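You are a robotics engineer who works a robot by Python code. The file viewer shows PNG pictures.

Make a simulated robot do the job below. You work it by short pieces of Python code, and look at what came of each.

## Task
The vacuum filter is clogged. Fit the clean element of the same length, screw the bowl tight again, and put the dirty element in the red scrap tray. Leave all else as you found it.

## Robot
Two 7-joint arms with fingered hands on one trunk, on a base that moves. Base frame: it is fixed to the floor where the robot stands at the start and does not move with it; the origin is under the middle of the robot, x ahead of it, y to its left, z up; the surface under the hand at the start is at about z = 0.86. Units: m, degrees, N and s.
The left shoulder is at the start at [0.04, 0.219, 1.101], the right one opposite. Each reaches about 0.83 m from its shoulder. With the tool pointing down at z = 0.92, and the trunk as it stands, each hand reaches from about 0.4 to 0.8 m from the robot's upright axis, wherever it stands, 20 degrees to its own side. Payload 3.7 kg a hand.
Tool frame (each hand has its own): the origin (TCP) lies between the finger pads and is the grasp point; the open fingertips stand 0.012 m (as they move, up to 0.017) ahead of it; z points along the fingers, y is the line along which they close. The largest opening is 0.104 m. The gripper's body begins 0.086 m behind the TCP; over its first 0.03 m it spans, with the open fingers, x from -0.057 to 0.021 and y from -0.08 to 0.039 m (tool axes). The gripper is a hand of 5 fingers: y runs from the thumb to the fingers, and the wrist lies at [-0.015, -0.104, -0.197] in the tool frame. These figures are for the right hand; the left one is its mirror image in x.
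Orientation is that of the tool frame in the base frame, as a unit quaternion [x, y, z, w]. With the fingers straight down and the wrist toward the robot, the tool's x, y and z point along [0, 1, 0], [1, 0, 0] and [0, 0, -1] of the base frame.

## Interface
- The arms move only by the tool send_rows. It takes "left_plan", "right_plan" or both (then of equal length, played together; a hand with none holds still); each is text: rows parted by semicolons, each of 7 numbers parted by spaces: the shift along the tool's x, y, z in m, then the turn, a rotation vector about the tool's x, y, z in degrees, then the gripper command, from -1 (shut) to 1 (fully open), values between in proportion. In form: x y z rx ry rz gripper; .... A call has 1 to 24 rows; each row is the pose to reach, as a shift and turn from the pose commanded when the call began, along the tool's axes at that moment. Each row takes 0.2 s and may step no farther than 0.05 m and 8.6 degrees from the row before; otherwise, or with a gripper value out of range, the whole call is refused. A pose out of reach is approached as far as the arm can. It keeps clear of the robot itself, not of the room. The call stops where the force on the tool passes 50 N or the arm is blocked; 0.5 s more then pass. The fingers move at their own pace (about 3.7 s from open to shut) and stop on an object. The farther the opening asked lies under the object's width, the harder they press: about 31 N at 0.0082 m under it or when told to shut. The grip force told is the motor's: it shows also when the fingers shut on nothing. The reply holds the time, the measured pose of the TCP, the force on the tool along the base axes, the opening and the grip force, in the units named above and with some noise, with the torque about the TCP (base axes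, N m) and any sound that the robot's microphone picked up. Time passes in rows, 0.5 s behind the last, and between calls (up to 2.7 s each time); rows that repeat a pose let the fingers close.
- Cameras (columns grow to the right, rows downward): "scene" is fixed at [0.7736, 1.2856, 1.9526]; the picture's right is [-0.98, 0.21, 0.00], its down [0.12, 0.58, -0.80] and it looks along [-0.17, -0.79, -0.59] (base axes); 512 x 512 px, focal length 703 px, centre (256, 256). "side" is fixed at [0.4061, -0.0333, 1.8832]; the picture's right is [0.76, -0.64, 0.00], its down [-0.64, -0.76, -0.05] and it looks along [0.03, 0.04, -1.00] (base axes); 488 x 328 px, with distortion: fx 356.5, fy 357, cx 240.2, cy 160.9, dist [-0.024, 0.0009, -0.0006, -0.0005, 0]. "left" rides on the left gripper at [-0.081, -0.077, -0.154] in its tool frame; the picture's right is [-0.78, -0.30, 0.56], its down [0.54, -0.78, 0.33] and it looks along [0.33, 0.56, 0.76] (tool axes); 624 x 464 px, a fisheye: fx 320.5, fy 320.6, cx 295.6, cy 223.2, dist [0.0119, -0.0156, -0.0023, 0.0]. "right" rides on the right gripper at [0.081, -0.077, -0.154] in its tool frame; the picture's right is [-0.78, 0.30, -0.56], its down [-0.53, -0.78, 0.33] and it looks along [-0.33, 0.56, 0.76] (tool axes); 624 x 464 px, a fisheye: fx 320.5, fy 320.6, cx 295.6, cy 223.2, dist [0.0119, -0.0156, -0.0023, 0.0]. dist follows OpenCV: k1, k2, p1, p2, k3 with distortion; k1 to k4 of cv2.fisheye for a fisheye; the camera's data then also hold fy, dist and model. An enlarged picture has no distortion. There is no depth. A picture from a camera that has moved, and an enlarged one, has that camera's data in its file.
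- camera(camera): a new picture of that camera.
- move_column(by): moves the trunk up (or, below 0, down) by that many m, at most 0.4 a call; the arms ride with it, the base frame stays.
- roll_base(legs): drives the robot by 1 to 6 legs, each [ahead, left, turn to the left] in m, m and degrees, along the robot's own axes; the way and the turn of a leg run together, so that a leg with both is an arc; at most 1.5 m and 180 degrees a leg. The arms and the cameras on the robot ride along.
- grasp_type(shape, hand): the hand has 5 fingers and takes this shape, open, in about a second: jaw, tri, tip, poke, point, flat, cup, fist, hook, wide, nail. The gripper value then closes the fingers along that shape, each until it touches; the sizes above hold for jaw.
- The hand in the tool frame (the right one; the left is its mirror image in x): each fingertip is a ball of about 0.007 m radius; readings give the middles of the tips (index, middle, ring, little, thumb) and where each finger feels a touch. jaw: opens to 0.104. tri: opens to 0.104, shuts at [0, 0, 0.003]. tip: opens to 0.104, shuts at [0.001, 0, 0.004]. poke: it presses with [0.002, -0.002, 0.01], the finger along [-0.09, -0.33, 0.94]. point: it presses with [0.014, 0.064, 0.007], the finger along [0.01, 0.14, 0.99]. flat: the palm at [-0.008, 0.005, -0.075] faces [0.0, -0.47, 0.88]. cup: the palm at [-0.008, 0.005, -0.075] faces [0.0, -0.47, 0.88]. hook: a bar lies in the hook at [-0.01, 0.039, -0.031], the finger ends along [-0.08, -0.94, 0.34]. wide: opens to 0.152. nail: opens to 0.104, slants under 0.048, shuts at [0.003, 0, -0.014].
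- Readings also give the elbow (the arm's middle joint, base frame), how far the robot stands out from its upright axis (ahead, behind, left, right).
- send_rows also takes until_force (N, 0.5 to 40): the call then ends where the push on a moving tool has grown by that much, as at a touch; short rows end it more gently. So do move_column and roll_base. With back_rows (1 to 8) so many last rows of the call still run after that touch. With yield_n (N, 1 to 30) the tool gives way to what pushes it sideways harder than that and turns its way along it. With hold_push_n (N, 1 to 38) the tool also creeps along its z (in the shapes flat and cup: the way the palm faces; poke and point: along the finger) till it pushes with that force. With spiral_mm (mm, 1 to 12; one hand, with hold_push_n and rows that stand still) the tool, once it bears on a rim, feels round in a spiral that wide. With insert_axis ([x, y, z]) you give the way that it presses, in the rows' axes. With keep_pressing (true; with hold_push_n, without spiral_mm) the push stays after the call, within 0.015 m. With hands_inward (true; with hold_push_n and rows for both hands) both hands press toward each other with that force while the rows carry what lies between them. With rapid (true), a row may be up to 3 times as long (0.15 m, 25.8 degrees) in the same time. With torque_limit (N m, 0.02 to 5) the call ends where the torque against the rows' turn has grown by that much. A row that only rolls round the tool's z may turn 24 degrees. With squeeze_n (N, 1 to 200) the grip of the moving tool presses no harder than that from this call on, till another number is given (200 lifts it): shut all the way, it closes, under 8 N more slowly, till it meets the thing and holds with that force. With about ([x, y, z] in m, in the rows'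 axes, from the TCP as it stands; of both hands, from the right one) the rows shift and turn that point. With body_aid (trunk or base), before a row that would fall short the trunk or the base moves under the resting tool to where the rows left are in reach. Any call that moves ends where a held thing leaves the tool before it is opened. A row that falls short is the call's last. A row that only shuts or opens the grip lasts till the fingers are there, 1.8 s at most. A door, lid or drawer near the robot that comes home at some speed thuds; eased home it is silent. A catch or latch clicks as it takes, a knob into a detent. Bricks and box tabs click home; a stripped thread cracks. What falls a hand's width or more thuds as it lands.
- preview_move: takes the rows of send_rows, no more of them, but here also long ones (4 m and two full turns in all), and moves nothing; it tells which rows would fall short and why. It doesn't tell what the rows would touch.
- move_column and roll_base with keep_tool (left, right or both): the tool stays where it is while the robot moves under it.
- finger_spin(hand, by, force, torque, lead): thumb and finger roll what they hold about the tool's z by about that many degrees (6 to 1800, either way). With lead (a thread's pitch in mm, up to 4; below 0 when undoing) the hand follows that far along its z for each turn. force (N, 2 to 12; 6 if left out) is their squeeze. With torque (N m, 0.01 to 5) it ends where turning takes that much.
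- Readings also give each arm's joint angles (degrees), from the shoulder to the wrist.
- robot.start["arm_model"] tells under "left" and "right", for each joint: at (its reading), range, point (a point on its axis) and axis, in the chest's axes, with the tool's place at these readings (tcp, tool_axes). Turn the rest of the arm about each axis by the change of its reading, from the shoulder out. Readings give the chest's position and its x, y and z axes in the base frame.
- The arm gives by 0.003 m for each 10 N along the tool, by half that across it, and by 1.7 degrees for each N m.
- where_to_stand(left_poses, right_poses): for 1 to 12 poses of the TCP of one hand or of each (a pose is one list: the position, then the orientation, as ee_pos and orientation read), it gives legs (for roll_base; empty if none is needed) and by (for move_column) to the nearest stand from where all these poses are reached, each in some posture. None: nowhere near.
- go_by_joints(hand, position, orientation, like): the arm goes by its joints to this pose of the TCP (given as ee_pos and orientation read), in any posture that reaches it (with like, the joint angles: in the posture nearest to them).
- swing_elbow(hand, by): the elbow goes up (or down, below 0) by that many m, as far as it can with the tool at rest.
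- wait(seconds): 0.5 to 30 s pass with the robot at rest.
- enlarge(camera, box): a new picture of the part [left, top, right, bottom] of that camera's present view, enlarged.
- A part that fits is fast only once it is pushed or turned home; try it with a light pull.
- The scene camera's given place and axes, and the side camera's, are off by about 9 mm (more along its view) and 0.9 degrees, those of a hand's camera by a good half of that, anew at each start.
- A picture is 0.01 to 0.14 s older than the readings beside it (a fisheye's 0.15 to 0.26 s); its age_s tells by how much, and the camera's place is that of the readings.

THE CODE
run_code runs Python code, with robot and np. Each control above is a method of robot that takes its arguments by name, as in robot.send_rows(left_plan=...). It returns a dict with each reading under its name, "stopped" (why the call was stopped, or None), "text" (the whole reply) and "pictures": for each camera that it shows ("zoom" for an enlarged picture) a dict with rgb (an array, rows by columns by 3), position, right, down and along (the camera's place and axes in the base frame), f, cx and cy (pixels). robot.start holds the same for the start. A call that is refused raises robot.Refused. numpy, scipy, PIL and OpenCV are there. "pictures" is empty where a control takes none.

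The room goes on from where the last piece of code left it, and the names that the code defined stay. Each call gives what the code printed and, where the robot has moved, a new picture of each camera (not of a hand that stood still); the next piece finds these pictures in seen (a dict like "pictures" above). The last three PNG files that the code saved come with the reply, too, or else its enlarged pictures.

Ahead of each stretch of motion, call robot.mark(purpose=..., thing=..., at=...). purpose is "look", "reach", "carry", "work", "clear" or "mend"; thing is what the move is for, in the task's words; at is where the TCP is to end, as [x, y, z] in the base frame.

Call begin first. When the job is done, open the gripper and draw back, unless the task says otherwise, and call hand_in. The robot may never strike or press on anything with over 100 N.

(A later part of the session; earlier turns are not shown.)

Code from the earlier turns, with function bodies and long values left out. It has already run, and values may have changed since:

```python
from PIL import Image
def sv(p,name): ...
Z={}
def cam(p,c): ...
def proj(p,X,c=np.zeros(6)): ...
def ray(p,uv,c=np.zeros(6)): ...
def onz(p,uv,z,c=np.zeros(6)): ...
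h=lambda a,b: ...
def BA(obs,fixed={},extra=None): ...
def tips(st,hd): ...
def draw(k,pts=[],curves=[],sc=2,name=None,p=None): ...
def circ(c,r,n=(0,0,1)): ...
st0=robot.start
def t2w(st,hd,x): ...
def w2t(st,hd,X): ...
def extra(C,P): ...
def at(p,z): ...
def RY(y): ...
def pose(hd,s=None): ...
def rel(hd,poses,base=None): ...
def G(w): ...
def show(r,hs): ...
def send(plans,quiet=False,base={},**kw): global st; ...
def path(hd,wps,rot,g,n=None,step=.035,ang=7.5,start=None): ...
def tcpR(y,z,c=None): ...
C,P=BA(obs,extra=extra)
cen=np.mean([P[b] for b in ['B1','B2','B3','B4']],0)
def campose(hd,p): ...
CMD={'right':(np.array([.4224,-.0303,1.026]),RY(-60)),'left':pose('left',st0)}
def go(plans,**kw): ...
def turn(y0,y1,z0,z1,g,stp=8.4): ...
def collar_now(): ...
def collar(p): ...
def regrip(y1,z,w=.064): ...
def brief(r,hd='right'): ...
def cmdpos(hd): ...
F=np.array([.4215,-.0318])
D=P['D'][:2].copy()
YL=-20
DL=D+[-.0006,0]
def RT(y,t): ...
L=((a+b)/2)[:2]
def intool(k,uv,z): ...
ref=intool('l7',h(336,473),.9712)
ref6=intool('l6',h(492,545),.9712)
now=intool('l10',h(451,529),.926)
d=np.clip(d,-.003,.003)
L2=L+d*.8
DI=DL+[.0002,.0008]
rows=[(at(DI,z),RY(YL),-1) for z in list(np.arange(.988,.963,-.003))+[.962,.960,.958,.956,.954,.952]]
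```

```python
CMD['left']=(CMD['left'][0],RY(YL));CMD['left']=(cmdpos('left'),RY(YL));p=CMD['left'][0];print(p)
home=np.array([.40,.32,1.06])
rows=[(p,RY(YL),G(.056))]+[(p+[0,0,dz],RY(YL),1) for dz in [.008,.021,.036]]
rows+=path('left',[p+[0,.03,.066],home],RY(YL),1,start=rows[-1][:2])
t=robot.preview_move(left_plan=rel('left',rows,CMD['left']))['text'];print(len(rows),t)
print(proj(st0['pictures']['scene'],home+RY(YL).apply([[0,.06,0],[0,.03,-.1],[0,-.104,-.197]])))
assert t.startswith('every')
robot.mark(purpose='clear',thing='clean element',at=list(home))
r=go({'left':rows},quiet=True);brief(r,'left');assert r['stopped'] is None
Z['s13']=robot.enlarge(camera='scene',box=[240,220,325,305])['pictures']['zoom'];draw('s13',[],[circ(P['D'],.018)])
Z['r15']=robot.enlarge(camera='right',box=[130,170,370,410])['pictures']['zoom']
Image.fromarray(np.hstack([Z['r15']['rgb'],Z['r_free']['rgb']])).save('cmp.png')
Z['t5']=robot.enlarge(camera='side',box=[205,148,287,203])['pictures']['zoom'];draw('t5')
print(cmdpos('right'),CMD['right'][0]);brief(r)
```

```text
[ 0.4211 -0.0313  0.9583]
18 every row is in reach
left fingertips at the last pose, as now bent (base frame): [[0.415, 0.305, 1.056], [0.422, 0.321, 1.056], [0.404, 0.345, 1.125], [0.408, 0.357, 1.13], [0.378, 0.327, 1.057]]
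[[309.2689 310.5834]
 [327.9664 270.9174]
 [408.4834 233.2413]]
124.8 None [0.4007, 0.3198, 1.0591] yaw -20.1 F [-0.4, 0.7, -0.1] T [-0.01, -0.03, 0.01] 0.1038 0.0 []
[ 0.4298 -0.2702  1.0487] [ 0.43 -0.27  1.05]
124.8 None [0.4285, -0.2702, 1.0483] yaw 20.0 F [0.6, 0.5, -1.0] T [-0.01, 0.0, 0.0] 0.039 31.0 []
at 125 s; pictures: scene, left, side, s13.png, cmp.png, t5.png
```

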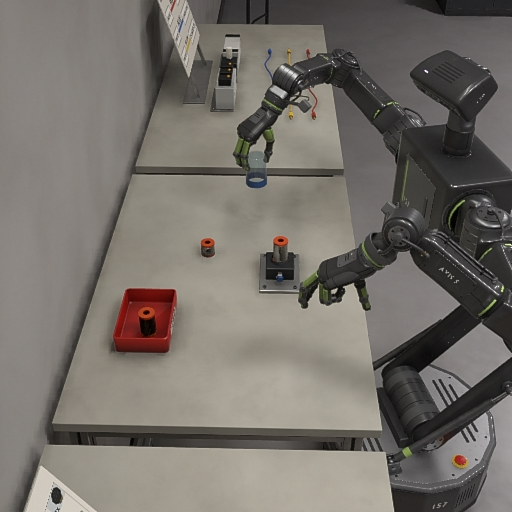

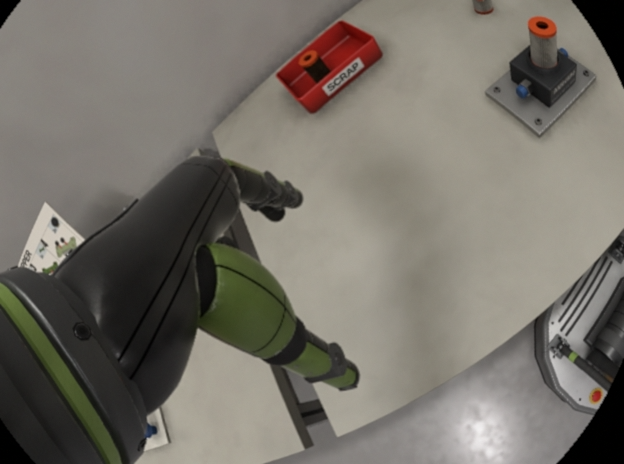

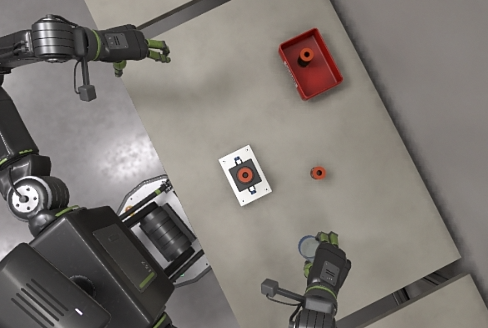

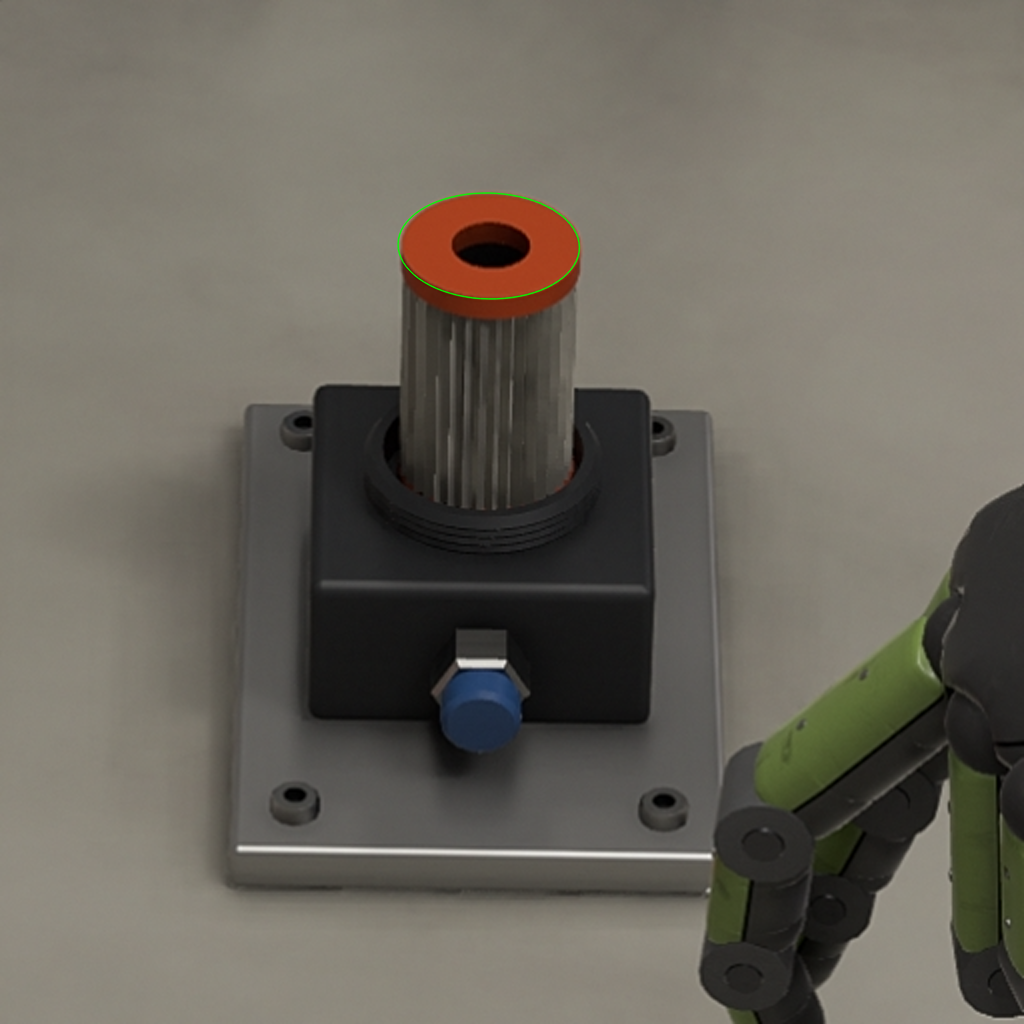

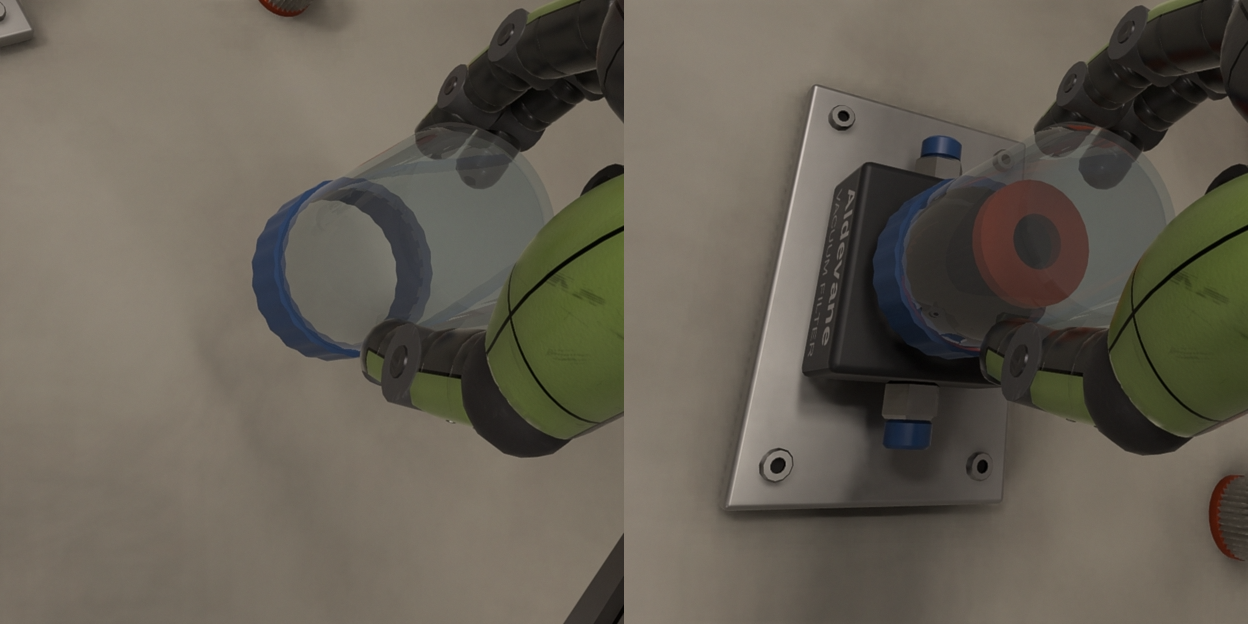

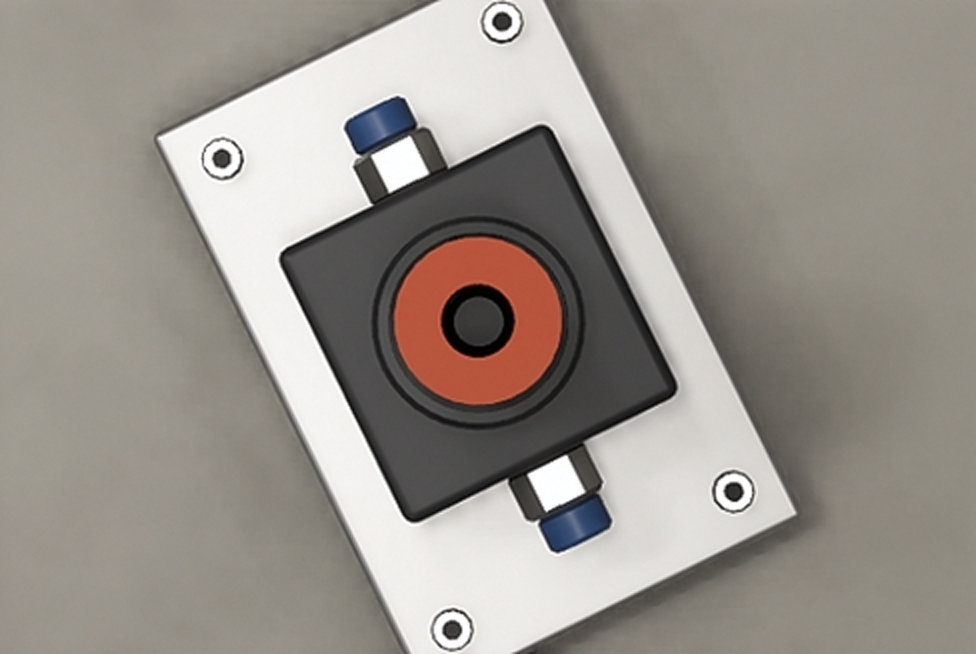

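```python
CMD['right']=(np.array([.4298,-.2702,1.049]),CMD['right'][1])
Fb=F+[.0008,0]
robot.mark(purpose='carry',thing='filter bowl back onto its neck',at=list(tcpR(57,.974,Fb)))
rows=path('right',[at(Fb,1.054)+[0,-.018,0],tcpR(57,1.045,Fb)],RY(57),-1,start=CMD['right'],step=.03)
rows+=[(tcpR(57,z,Fb),RY(57),-1) for z in [1.038,1.029,1.018,1.006,.995,.987,.983,.982]]
t=robot.preview_move(right_plan=rel('right',rows,CMD['right']))['text'];print(len(rows),t)
assert t.startswith('every')
r=go({'right':rows})
def views(zb):
    Z['s6']=robot.enlarge(camera='scene',box=[240,220,325,305])['pictures']['zoom'];draw('s6',[],[circ(at(cen,zb),.028)])
    Z['r16']=robot.enlarge(camera='right',box=[130,170,370,410])['pictures']['zoom'];draw('r16',[P[b] for b in ['B1','B2','B3','B4']],[circ(at(cen,zb),.028)])
    Z['l14']=robot.enlarge(camera='left',box=[495,25,590,125])['pictures']['zoom'];draw('l14',[P[b] for b in ['B1','B2','B3','B4']],[circ(at(cen,zb),.028)])
views(.9265);print(collar_now())
```

```text
19 every row is in reach
right fingertips at the last pose, as now bent (base frame): [[0.432, -0.002, 0.977], [0.447, -0.012, 0.977], [0.441, -0.05, 1.047], [0.451, -0.056, 1.052], [0.406, -0.059, 0.978]]
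t 129.7 stopped None
   right_ee_pos: [0.4233, -0.0313, 0.9802]
   right_orientation: [0.285, 0.959, -0.003, -0.001]
   right_wrist_force: [-0.1, 0.2, -0.7]
   right_wrist_torque: [0.0, 0.01, 0.01]
   right_width: 0.038
   right_gripper_force: 30.7
   right_shape: tri
   right_fingertips: [[0.0089, 0.0304, 0.0053], [-0.0085, 0.03, 0.0041], [-0.0254, -0.0054, -0.0657], [-0.0375, -0.0054, -0.0714], [-0.0011, -0.0318, 0.0027]]
   right_touch: [[0.009, 0.0262, 0.0042], [-0.0072, 0.0259, 0.0044], -, -, [0.0, -0.0268, 0.0032]]
   right_joint angles: [118.0, 38.0, -107.9, 115.8, -83.3, 46.0, -158.0]
   right_elbow: [0.2732, -0.3998, 1.217]
   right joints allow a turn about the tool's z of: [350.0, -10.0]
   robot x, y, heading: [0.0013, -0.0002, 0.2]
   chest position: [0.0018, 0.0003, 1.1006]
   ypr right [56.8978  0.362   0.0119]
12.899802026159257
at 130 s; pictures: scene, right, side, s6.png, r16.png, l14.png
```

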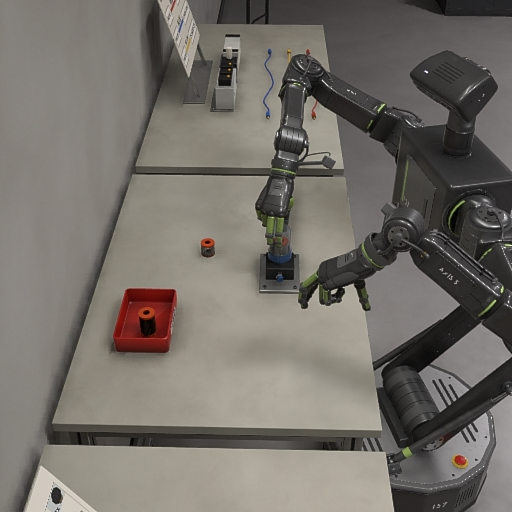

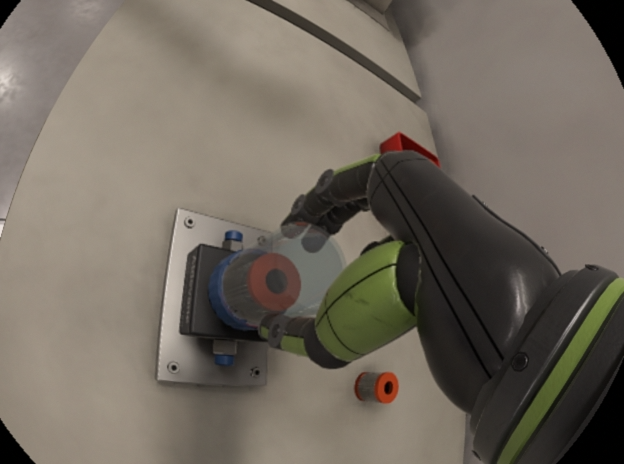

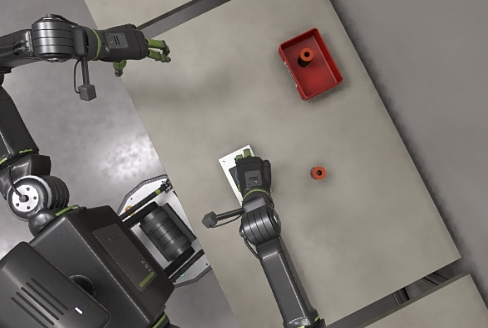

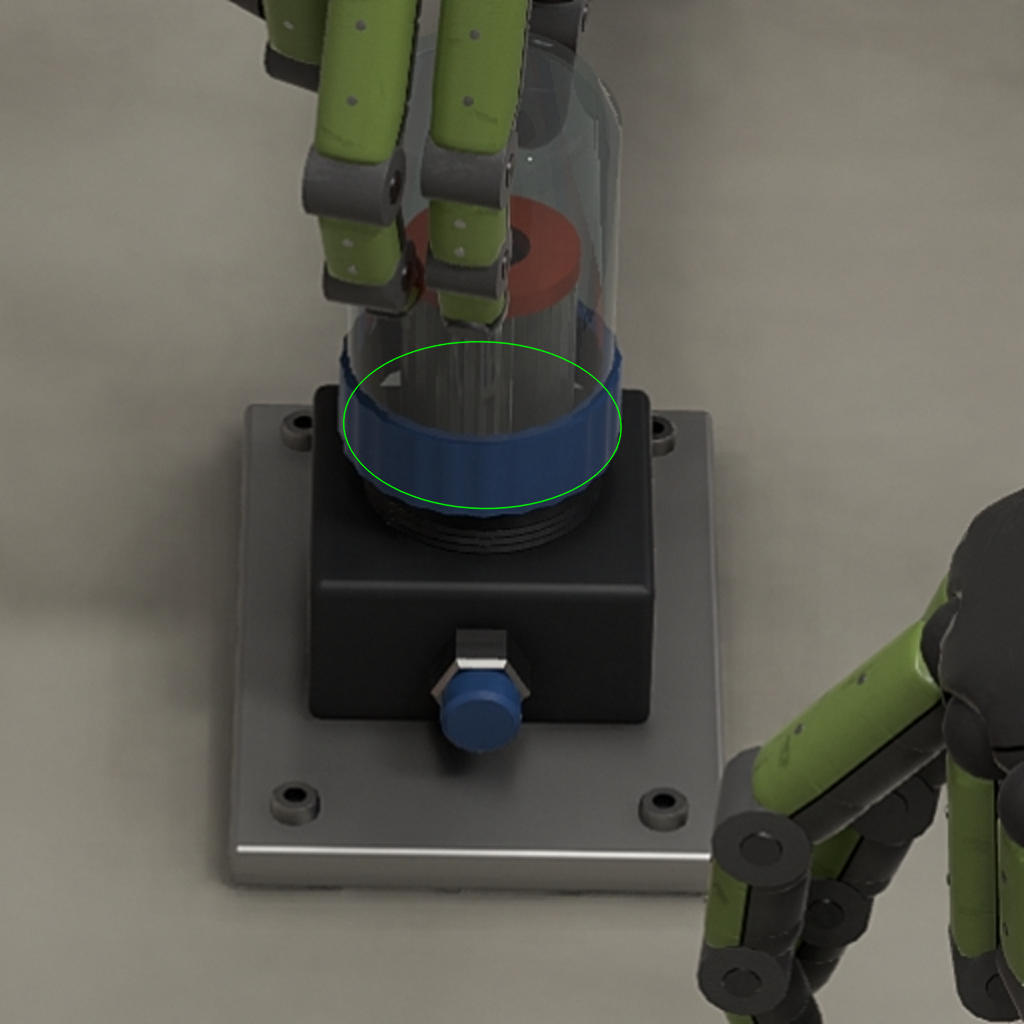

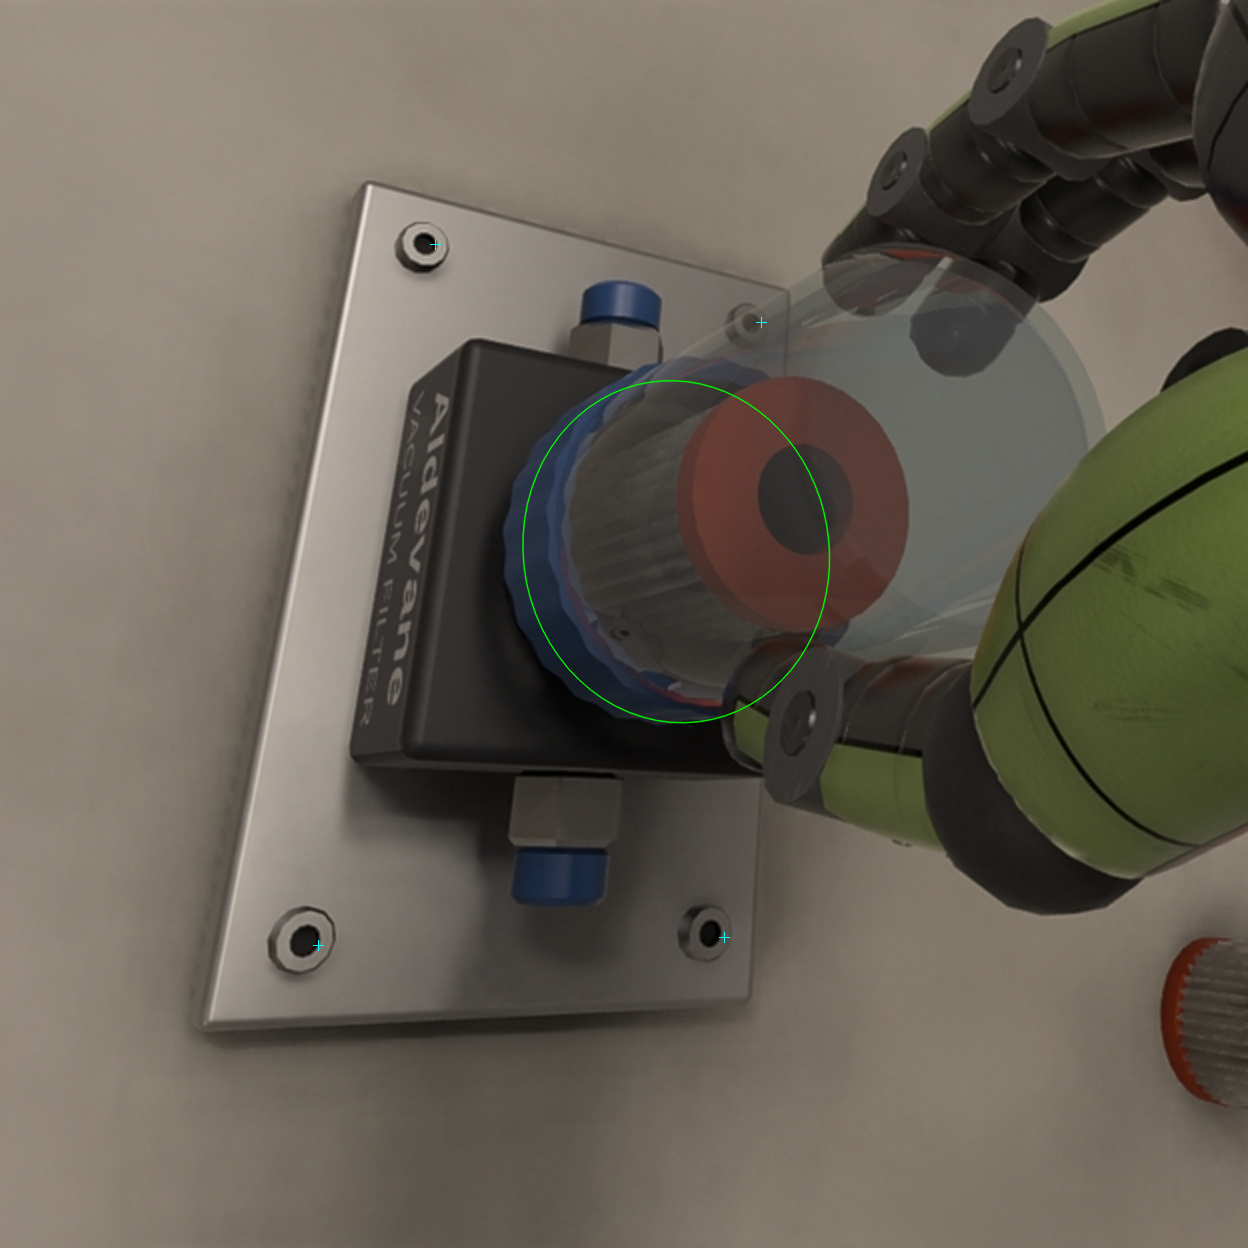

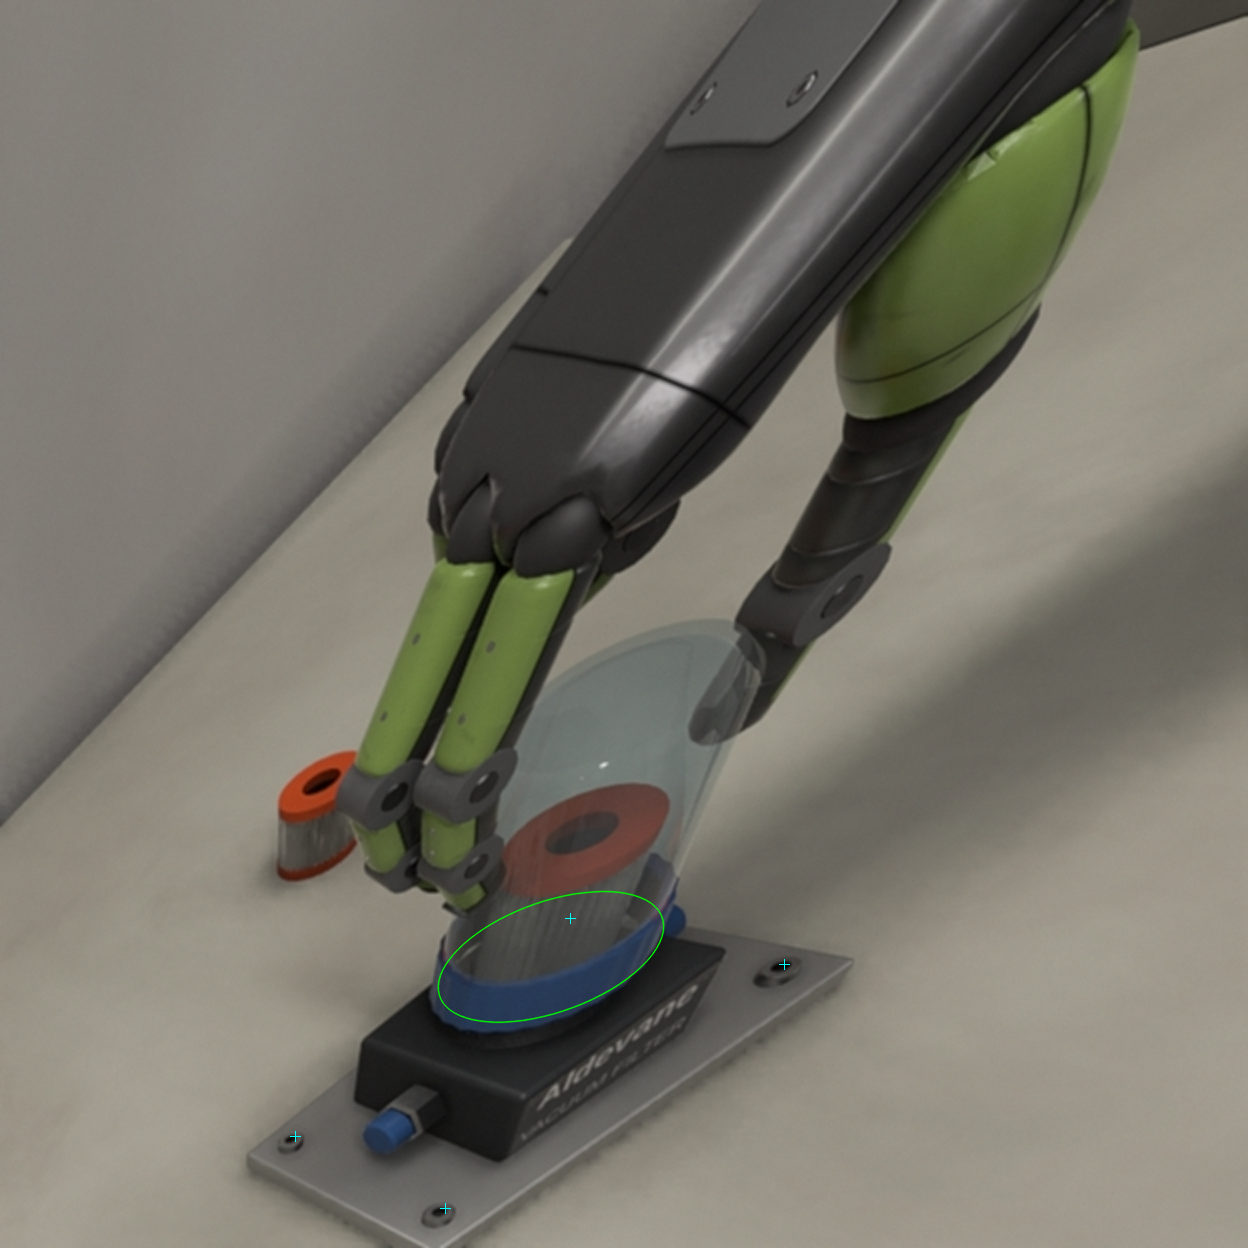

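```python
F=Fb+[-.0006,0]
rows=[(tcpR(57,z),RY(57),-1) for z in np.arange(.980,.9705,-.0015)]
r=go({'right':rows},until_force=4)
hn=collar_now();print(hn);views(.9117+hn/1000)
CMD['right']=(CMD['right'][0],RY(57));print(cmdpos('right'),tcpR(57,.975))
```

```text
t 131.4 stopped stopped in row 6 (right hand): the force on the tool changed by as much as was asked; the commanded pose now lies on the row's line, as far along as the tool got
   right_ee_pos: [0.4217, -0.031, 0.9741]
   right_orientation: [0.284, 0.959, 0.003, 0.0]
   right_wrist_force: [1.5, 2.5, -2.5]
   right_wrist_torque: [0.13, -0.1, -0.02]
   right_width: 0.038
   right_gripper_force: 30.7
   right_shape: tri
   right_fingertips: [[0.0089, 0.0304, 0.0053], [-0.0085, 0.03, 0.0041], [-0.0254, -0.0054, -0.0657], [-0.0375, -0.0054, -0.0714], [-0.0003, -0.0317, 0.0024]]
   right_touch: [[0.0086, 0.0261, 0.0037], [-0.0069, 0.0255, 0.0042], -, -, [-0.0004, -0.027, 0.0033]]
   right_joint angles: [117.3, 38.5, -108.4, 116.8, -85.1, 44.9, -157.0]
   right_elbow: [0.2741, -0.4018, 1.2153]
   right joints allow a turn about the tool's z of: [350.0, -10.0]
   robot x, y, heading: [0.0013, -0.0002, 0.2]
   chest position: [0.0022, 0.0008, 1.1006]
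   stopped in row 6 (right hand): the force on the tool changed by as much as was asked; the commanded pose now lies on the row's line, as far along as the tool got
   ypr right [57.0073 -0.3296  0.0976]
5.82216548522263
[ 0.4217 -0.0318  0.9739] [ 0.4218 -0.0316  0.975 ]
at 131 s; pictures: scene, right, side, s6.png, r16.png, l14.png
```

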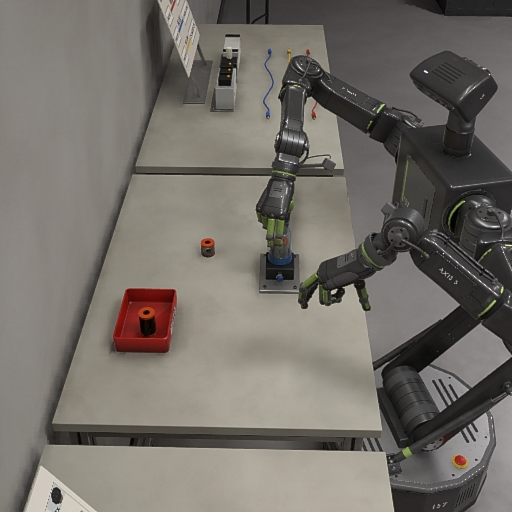

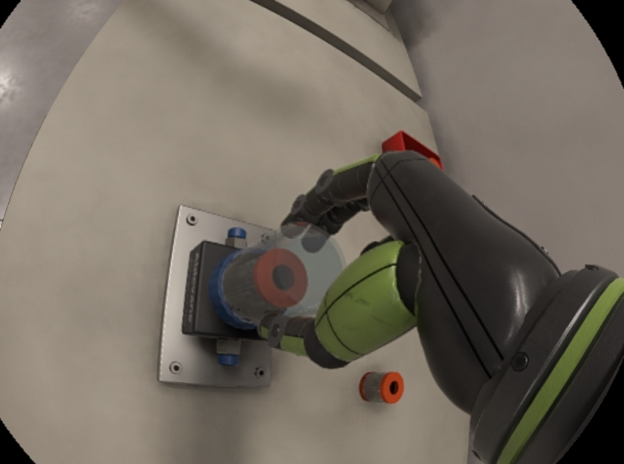

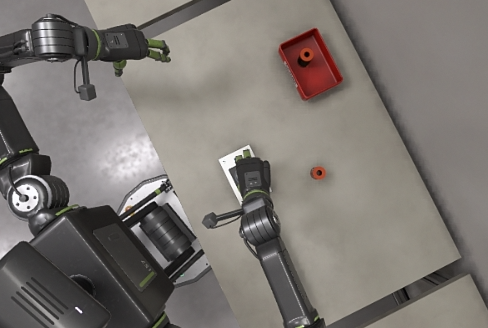

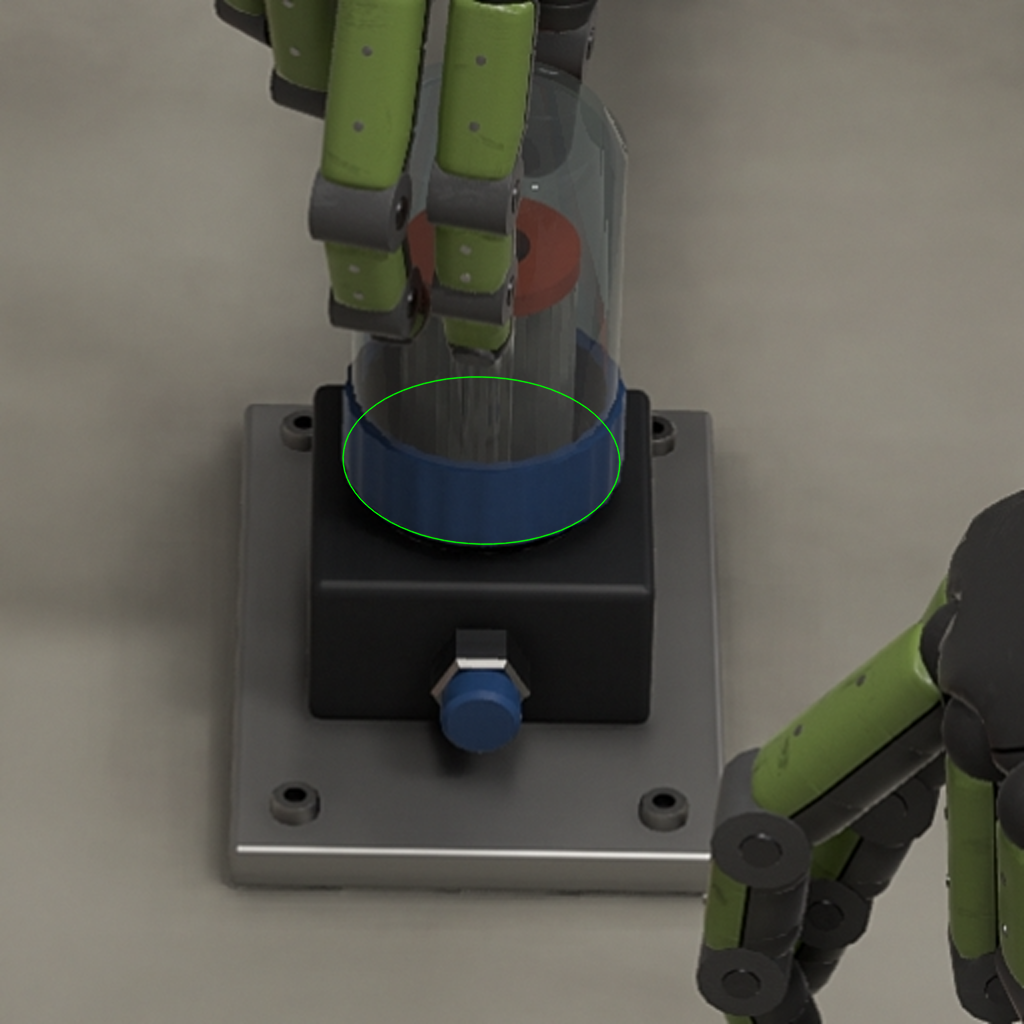

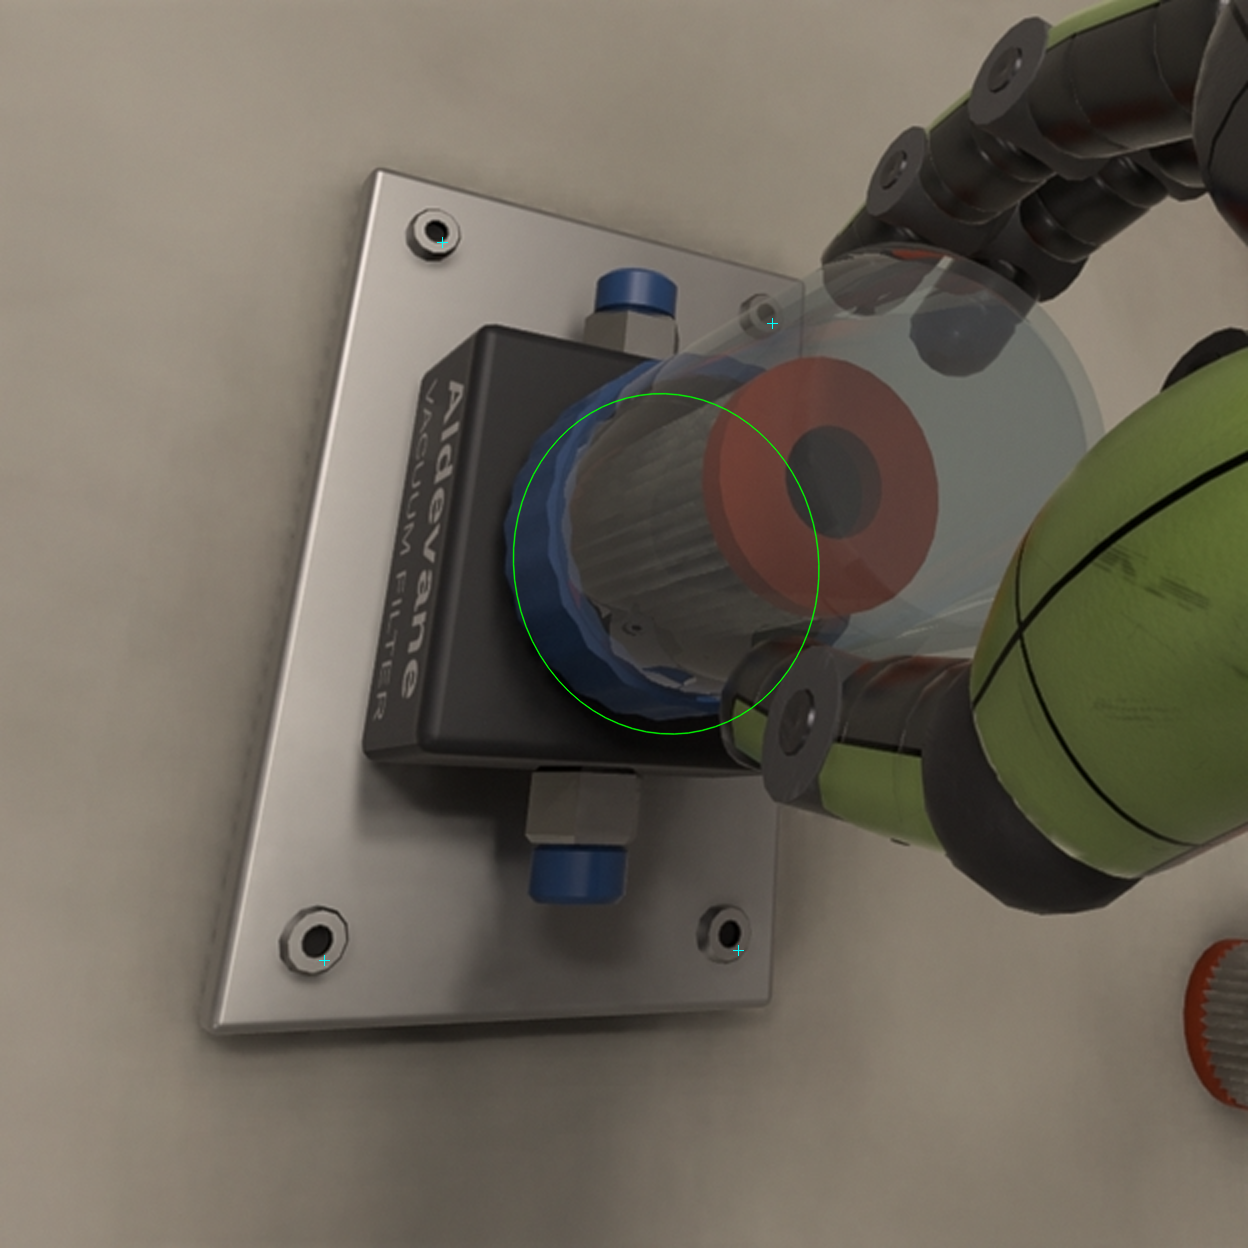

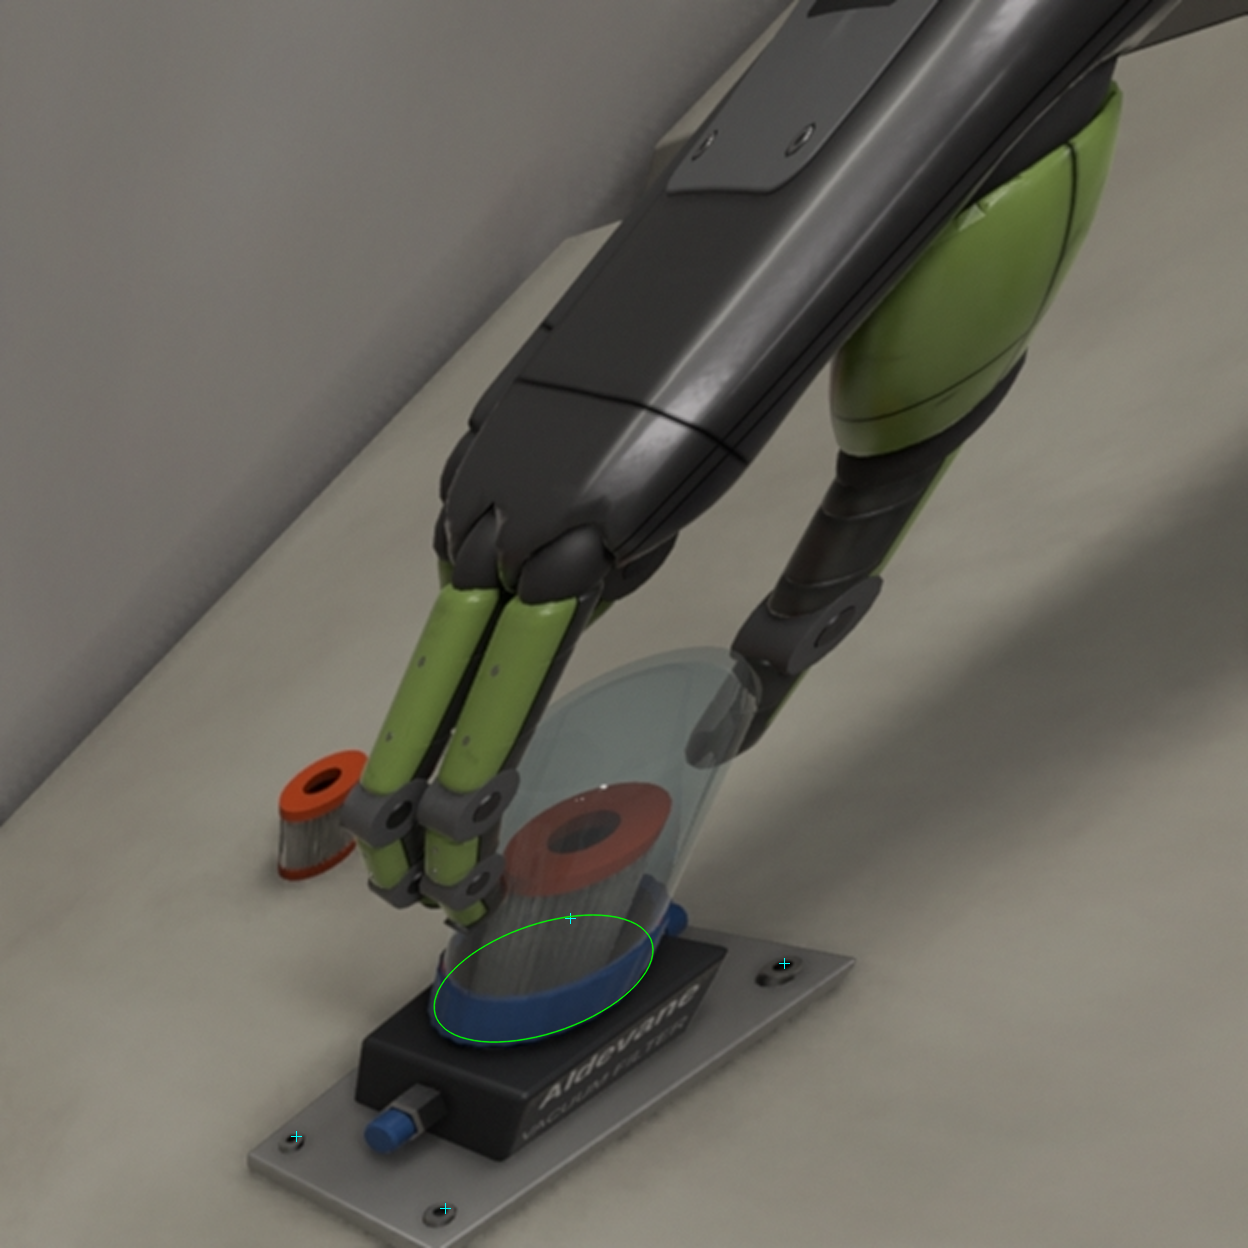

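```python
CMD['right']=(np.array([.4217,-.0318,.9739]),RY(57))
F=np.array([.4217,-.0316])
robot.mark(purpose='work',thing='filter bowl (screw tight)',at=list(tcpR(-90,.968)))
rows=turn(57,-90,.9728,.9715,-1,8.5)
t=robot.preview_move(right_plan=rel('right',rows,CMD['right']))['text'];print(len(rows),t)
assert t.startswith('every')
r=go({'right':rows},torque_limit=.35);total=147
hn=collar_now();print(hn);views(.9117+hn/1000)
```

```text
18 every row is in reach
right fingertips at the last pose, as now bent (base frame): [[0.431, -0.062, 0.967], [0.414, -0.062, 0.968], [0.397, -0.027, 1.038], [0.385, -0.027, 1.043], [0.422, 0.0, 0.969]]
t 135.4 stopped None
   right_ee_pos: [0.4209, -0.0316, 0.9729]
   right_orientation: [1.0, -0.002, 0.0, 0.007]
   right_wrist_force: [-2.3, 1.4, 1.6]
   right_wrist_torque: [0.06, 0.04, 0.03]
   right_width: 0.0381
   right_gripper_force: 31.1
   right_shape: tri
   right_fingertips: [[0.0089, 0.0298, 0.0037], [-0.0085, 0.03, 0.0041], [-0.0254, -0.0054, -0.0657], [-0.0375, -0.0054, -0.0714], [-0.0003, -0.0317, 0.0024]]
   right_touch: [[0.0087, 0.0254, 0.0028], [-0.0073, 0.0262, 0.0041], -, -, [0.0, -0.0284, 0.0025]]
   right_joint angles: [122.2, -2.0, -116.1, 86.5, -63.5, 105.6, -15.5]
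   right_elbow: [0.3122, -0.193, 1.2633]
   right joints allow a turn about the tool's z of: [200.0, -150.0]
   robot x, y, heading: [0.0013, -0.0002, 0.2]
   chest position: [0.0014, 0.0034, 1.1005]
   ypr right [-90.2292  -0.8021   0.0016]
4.832791917715795
at 135 s; pictures: scene, right, side, s6.png, r16.png, l14.png
```

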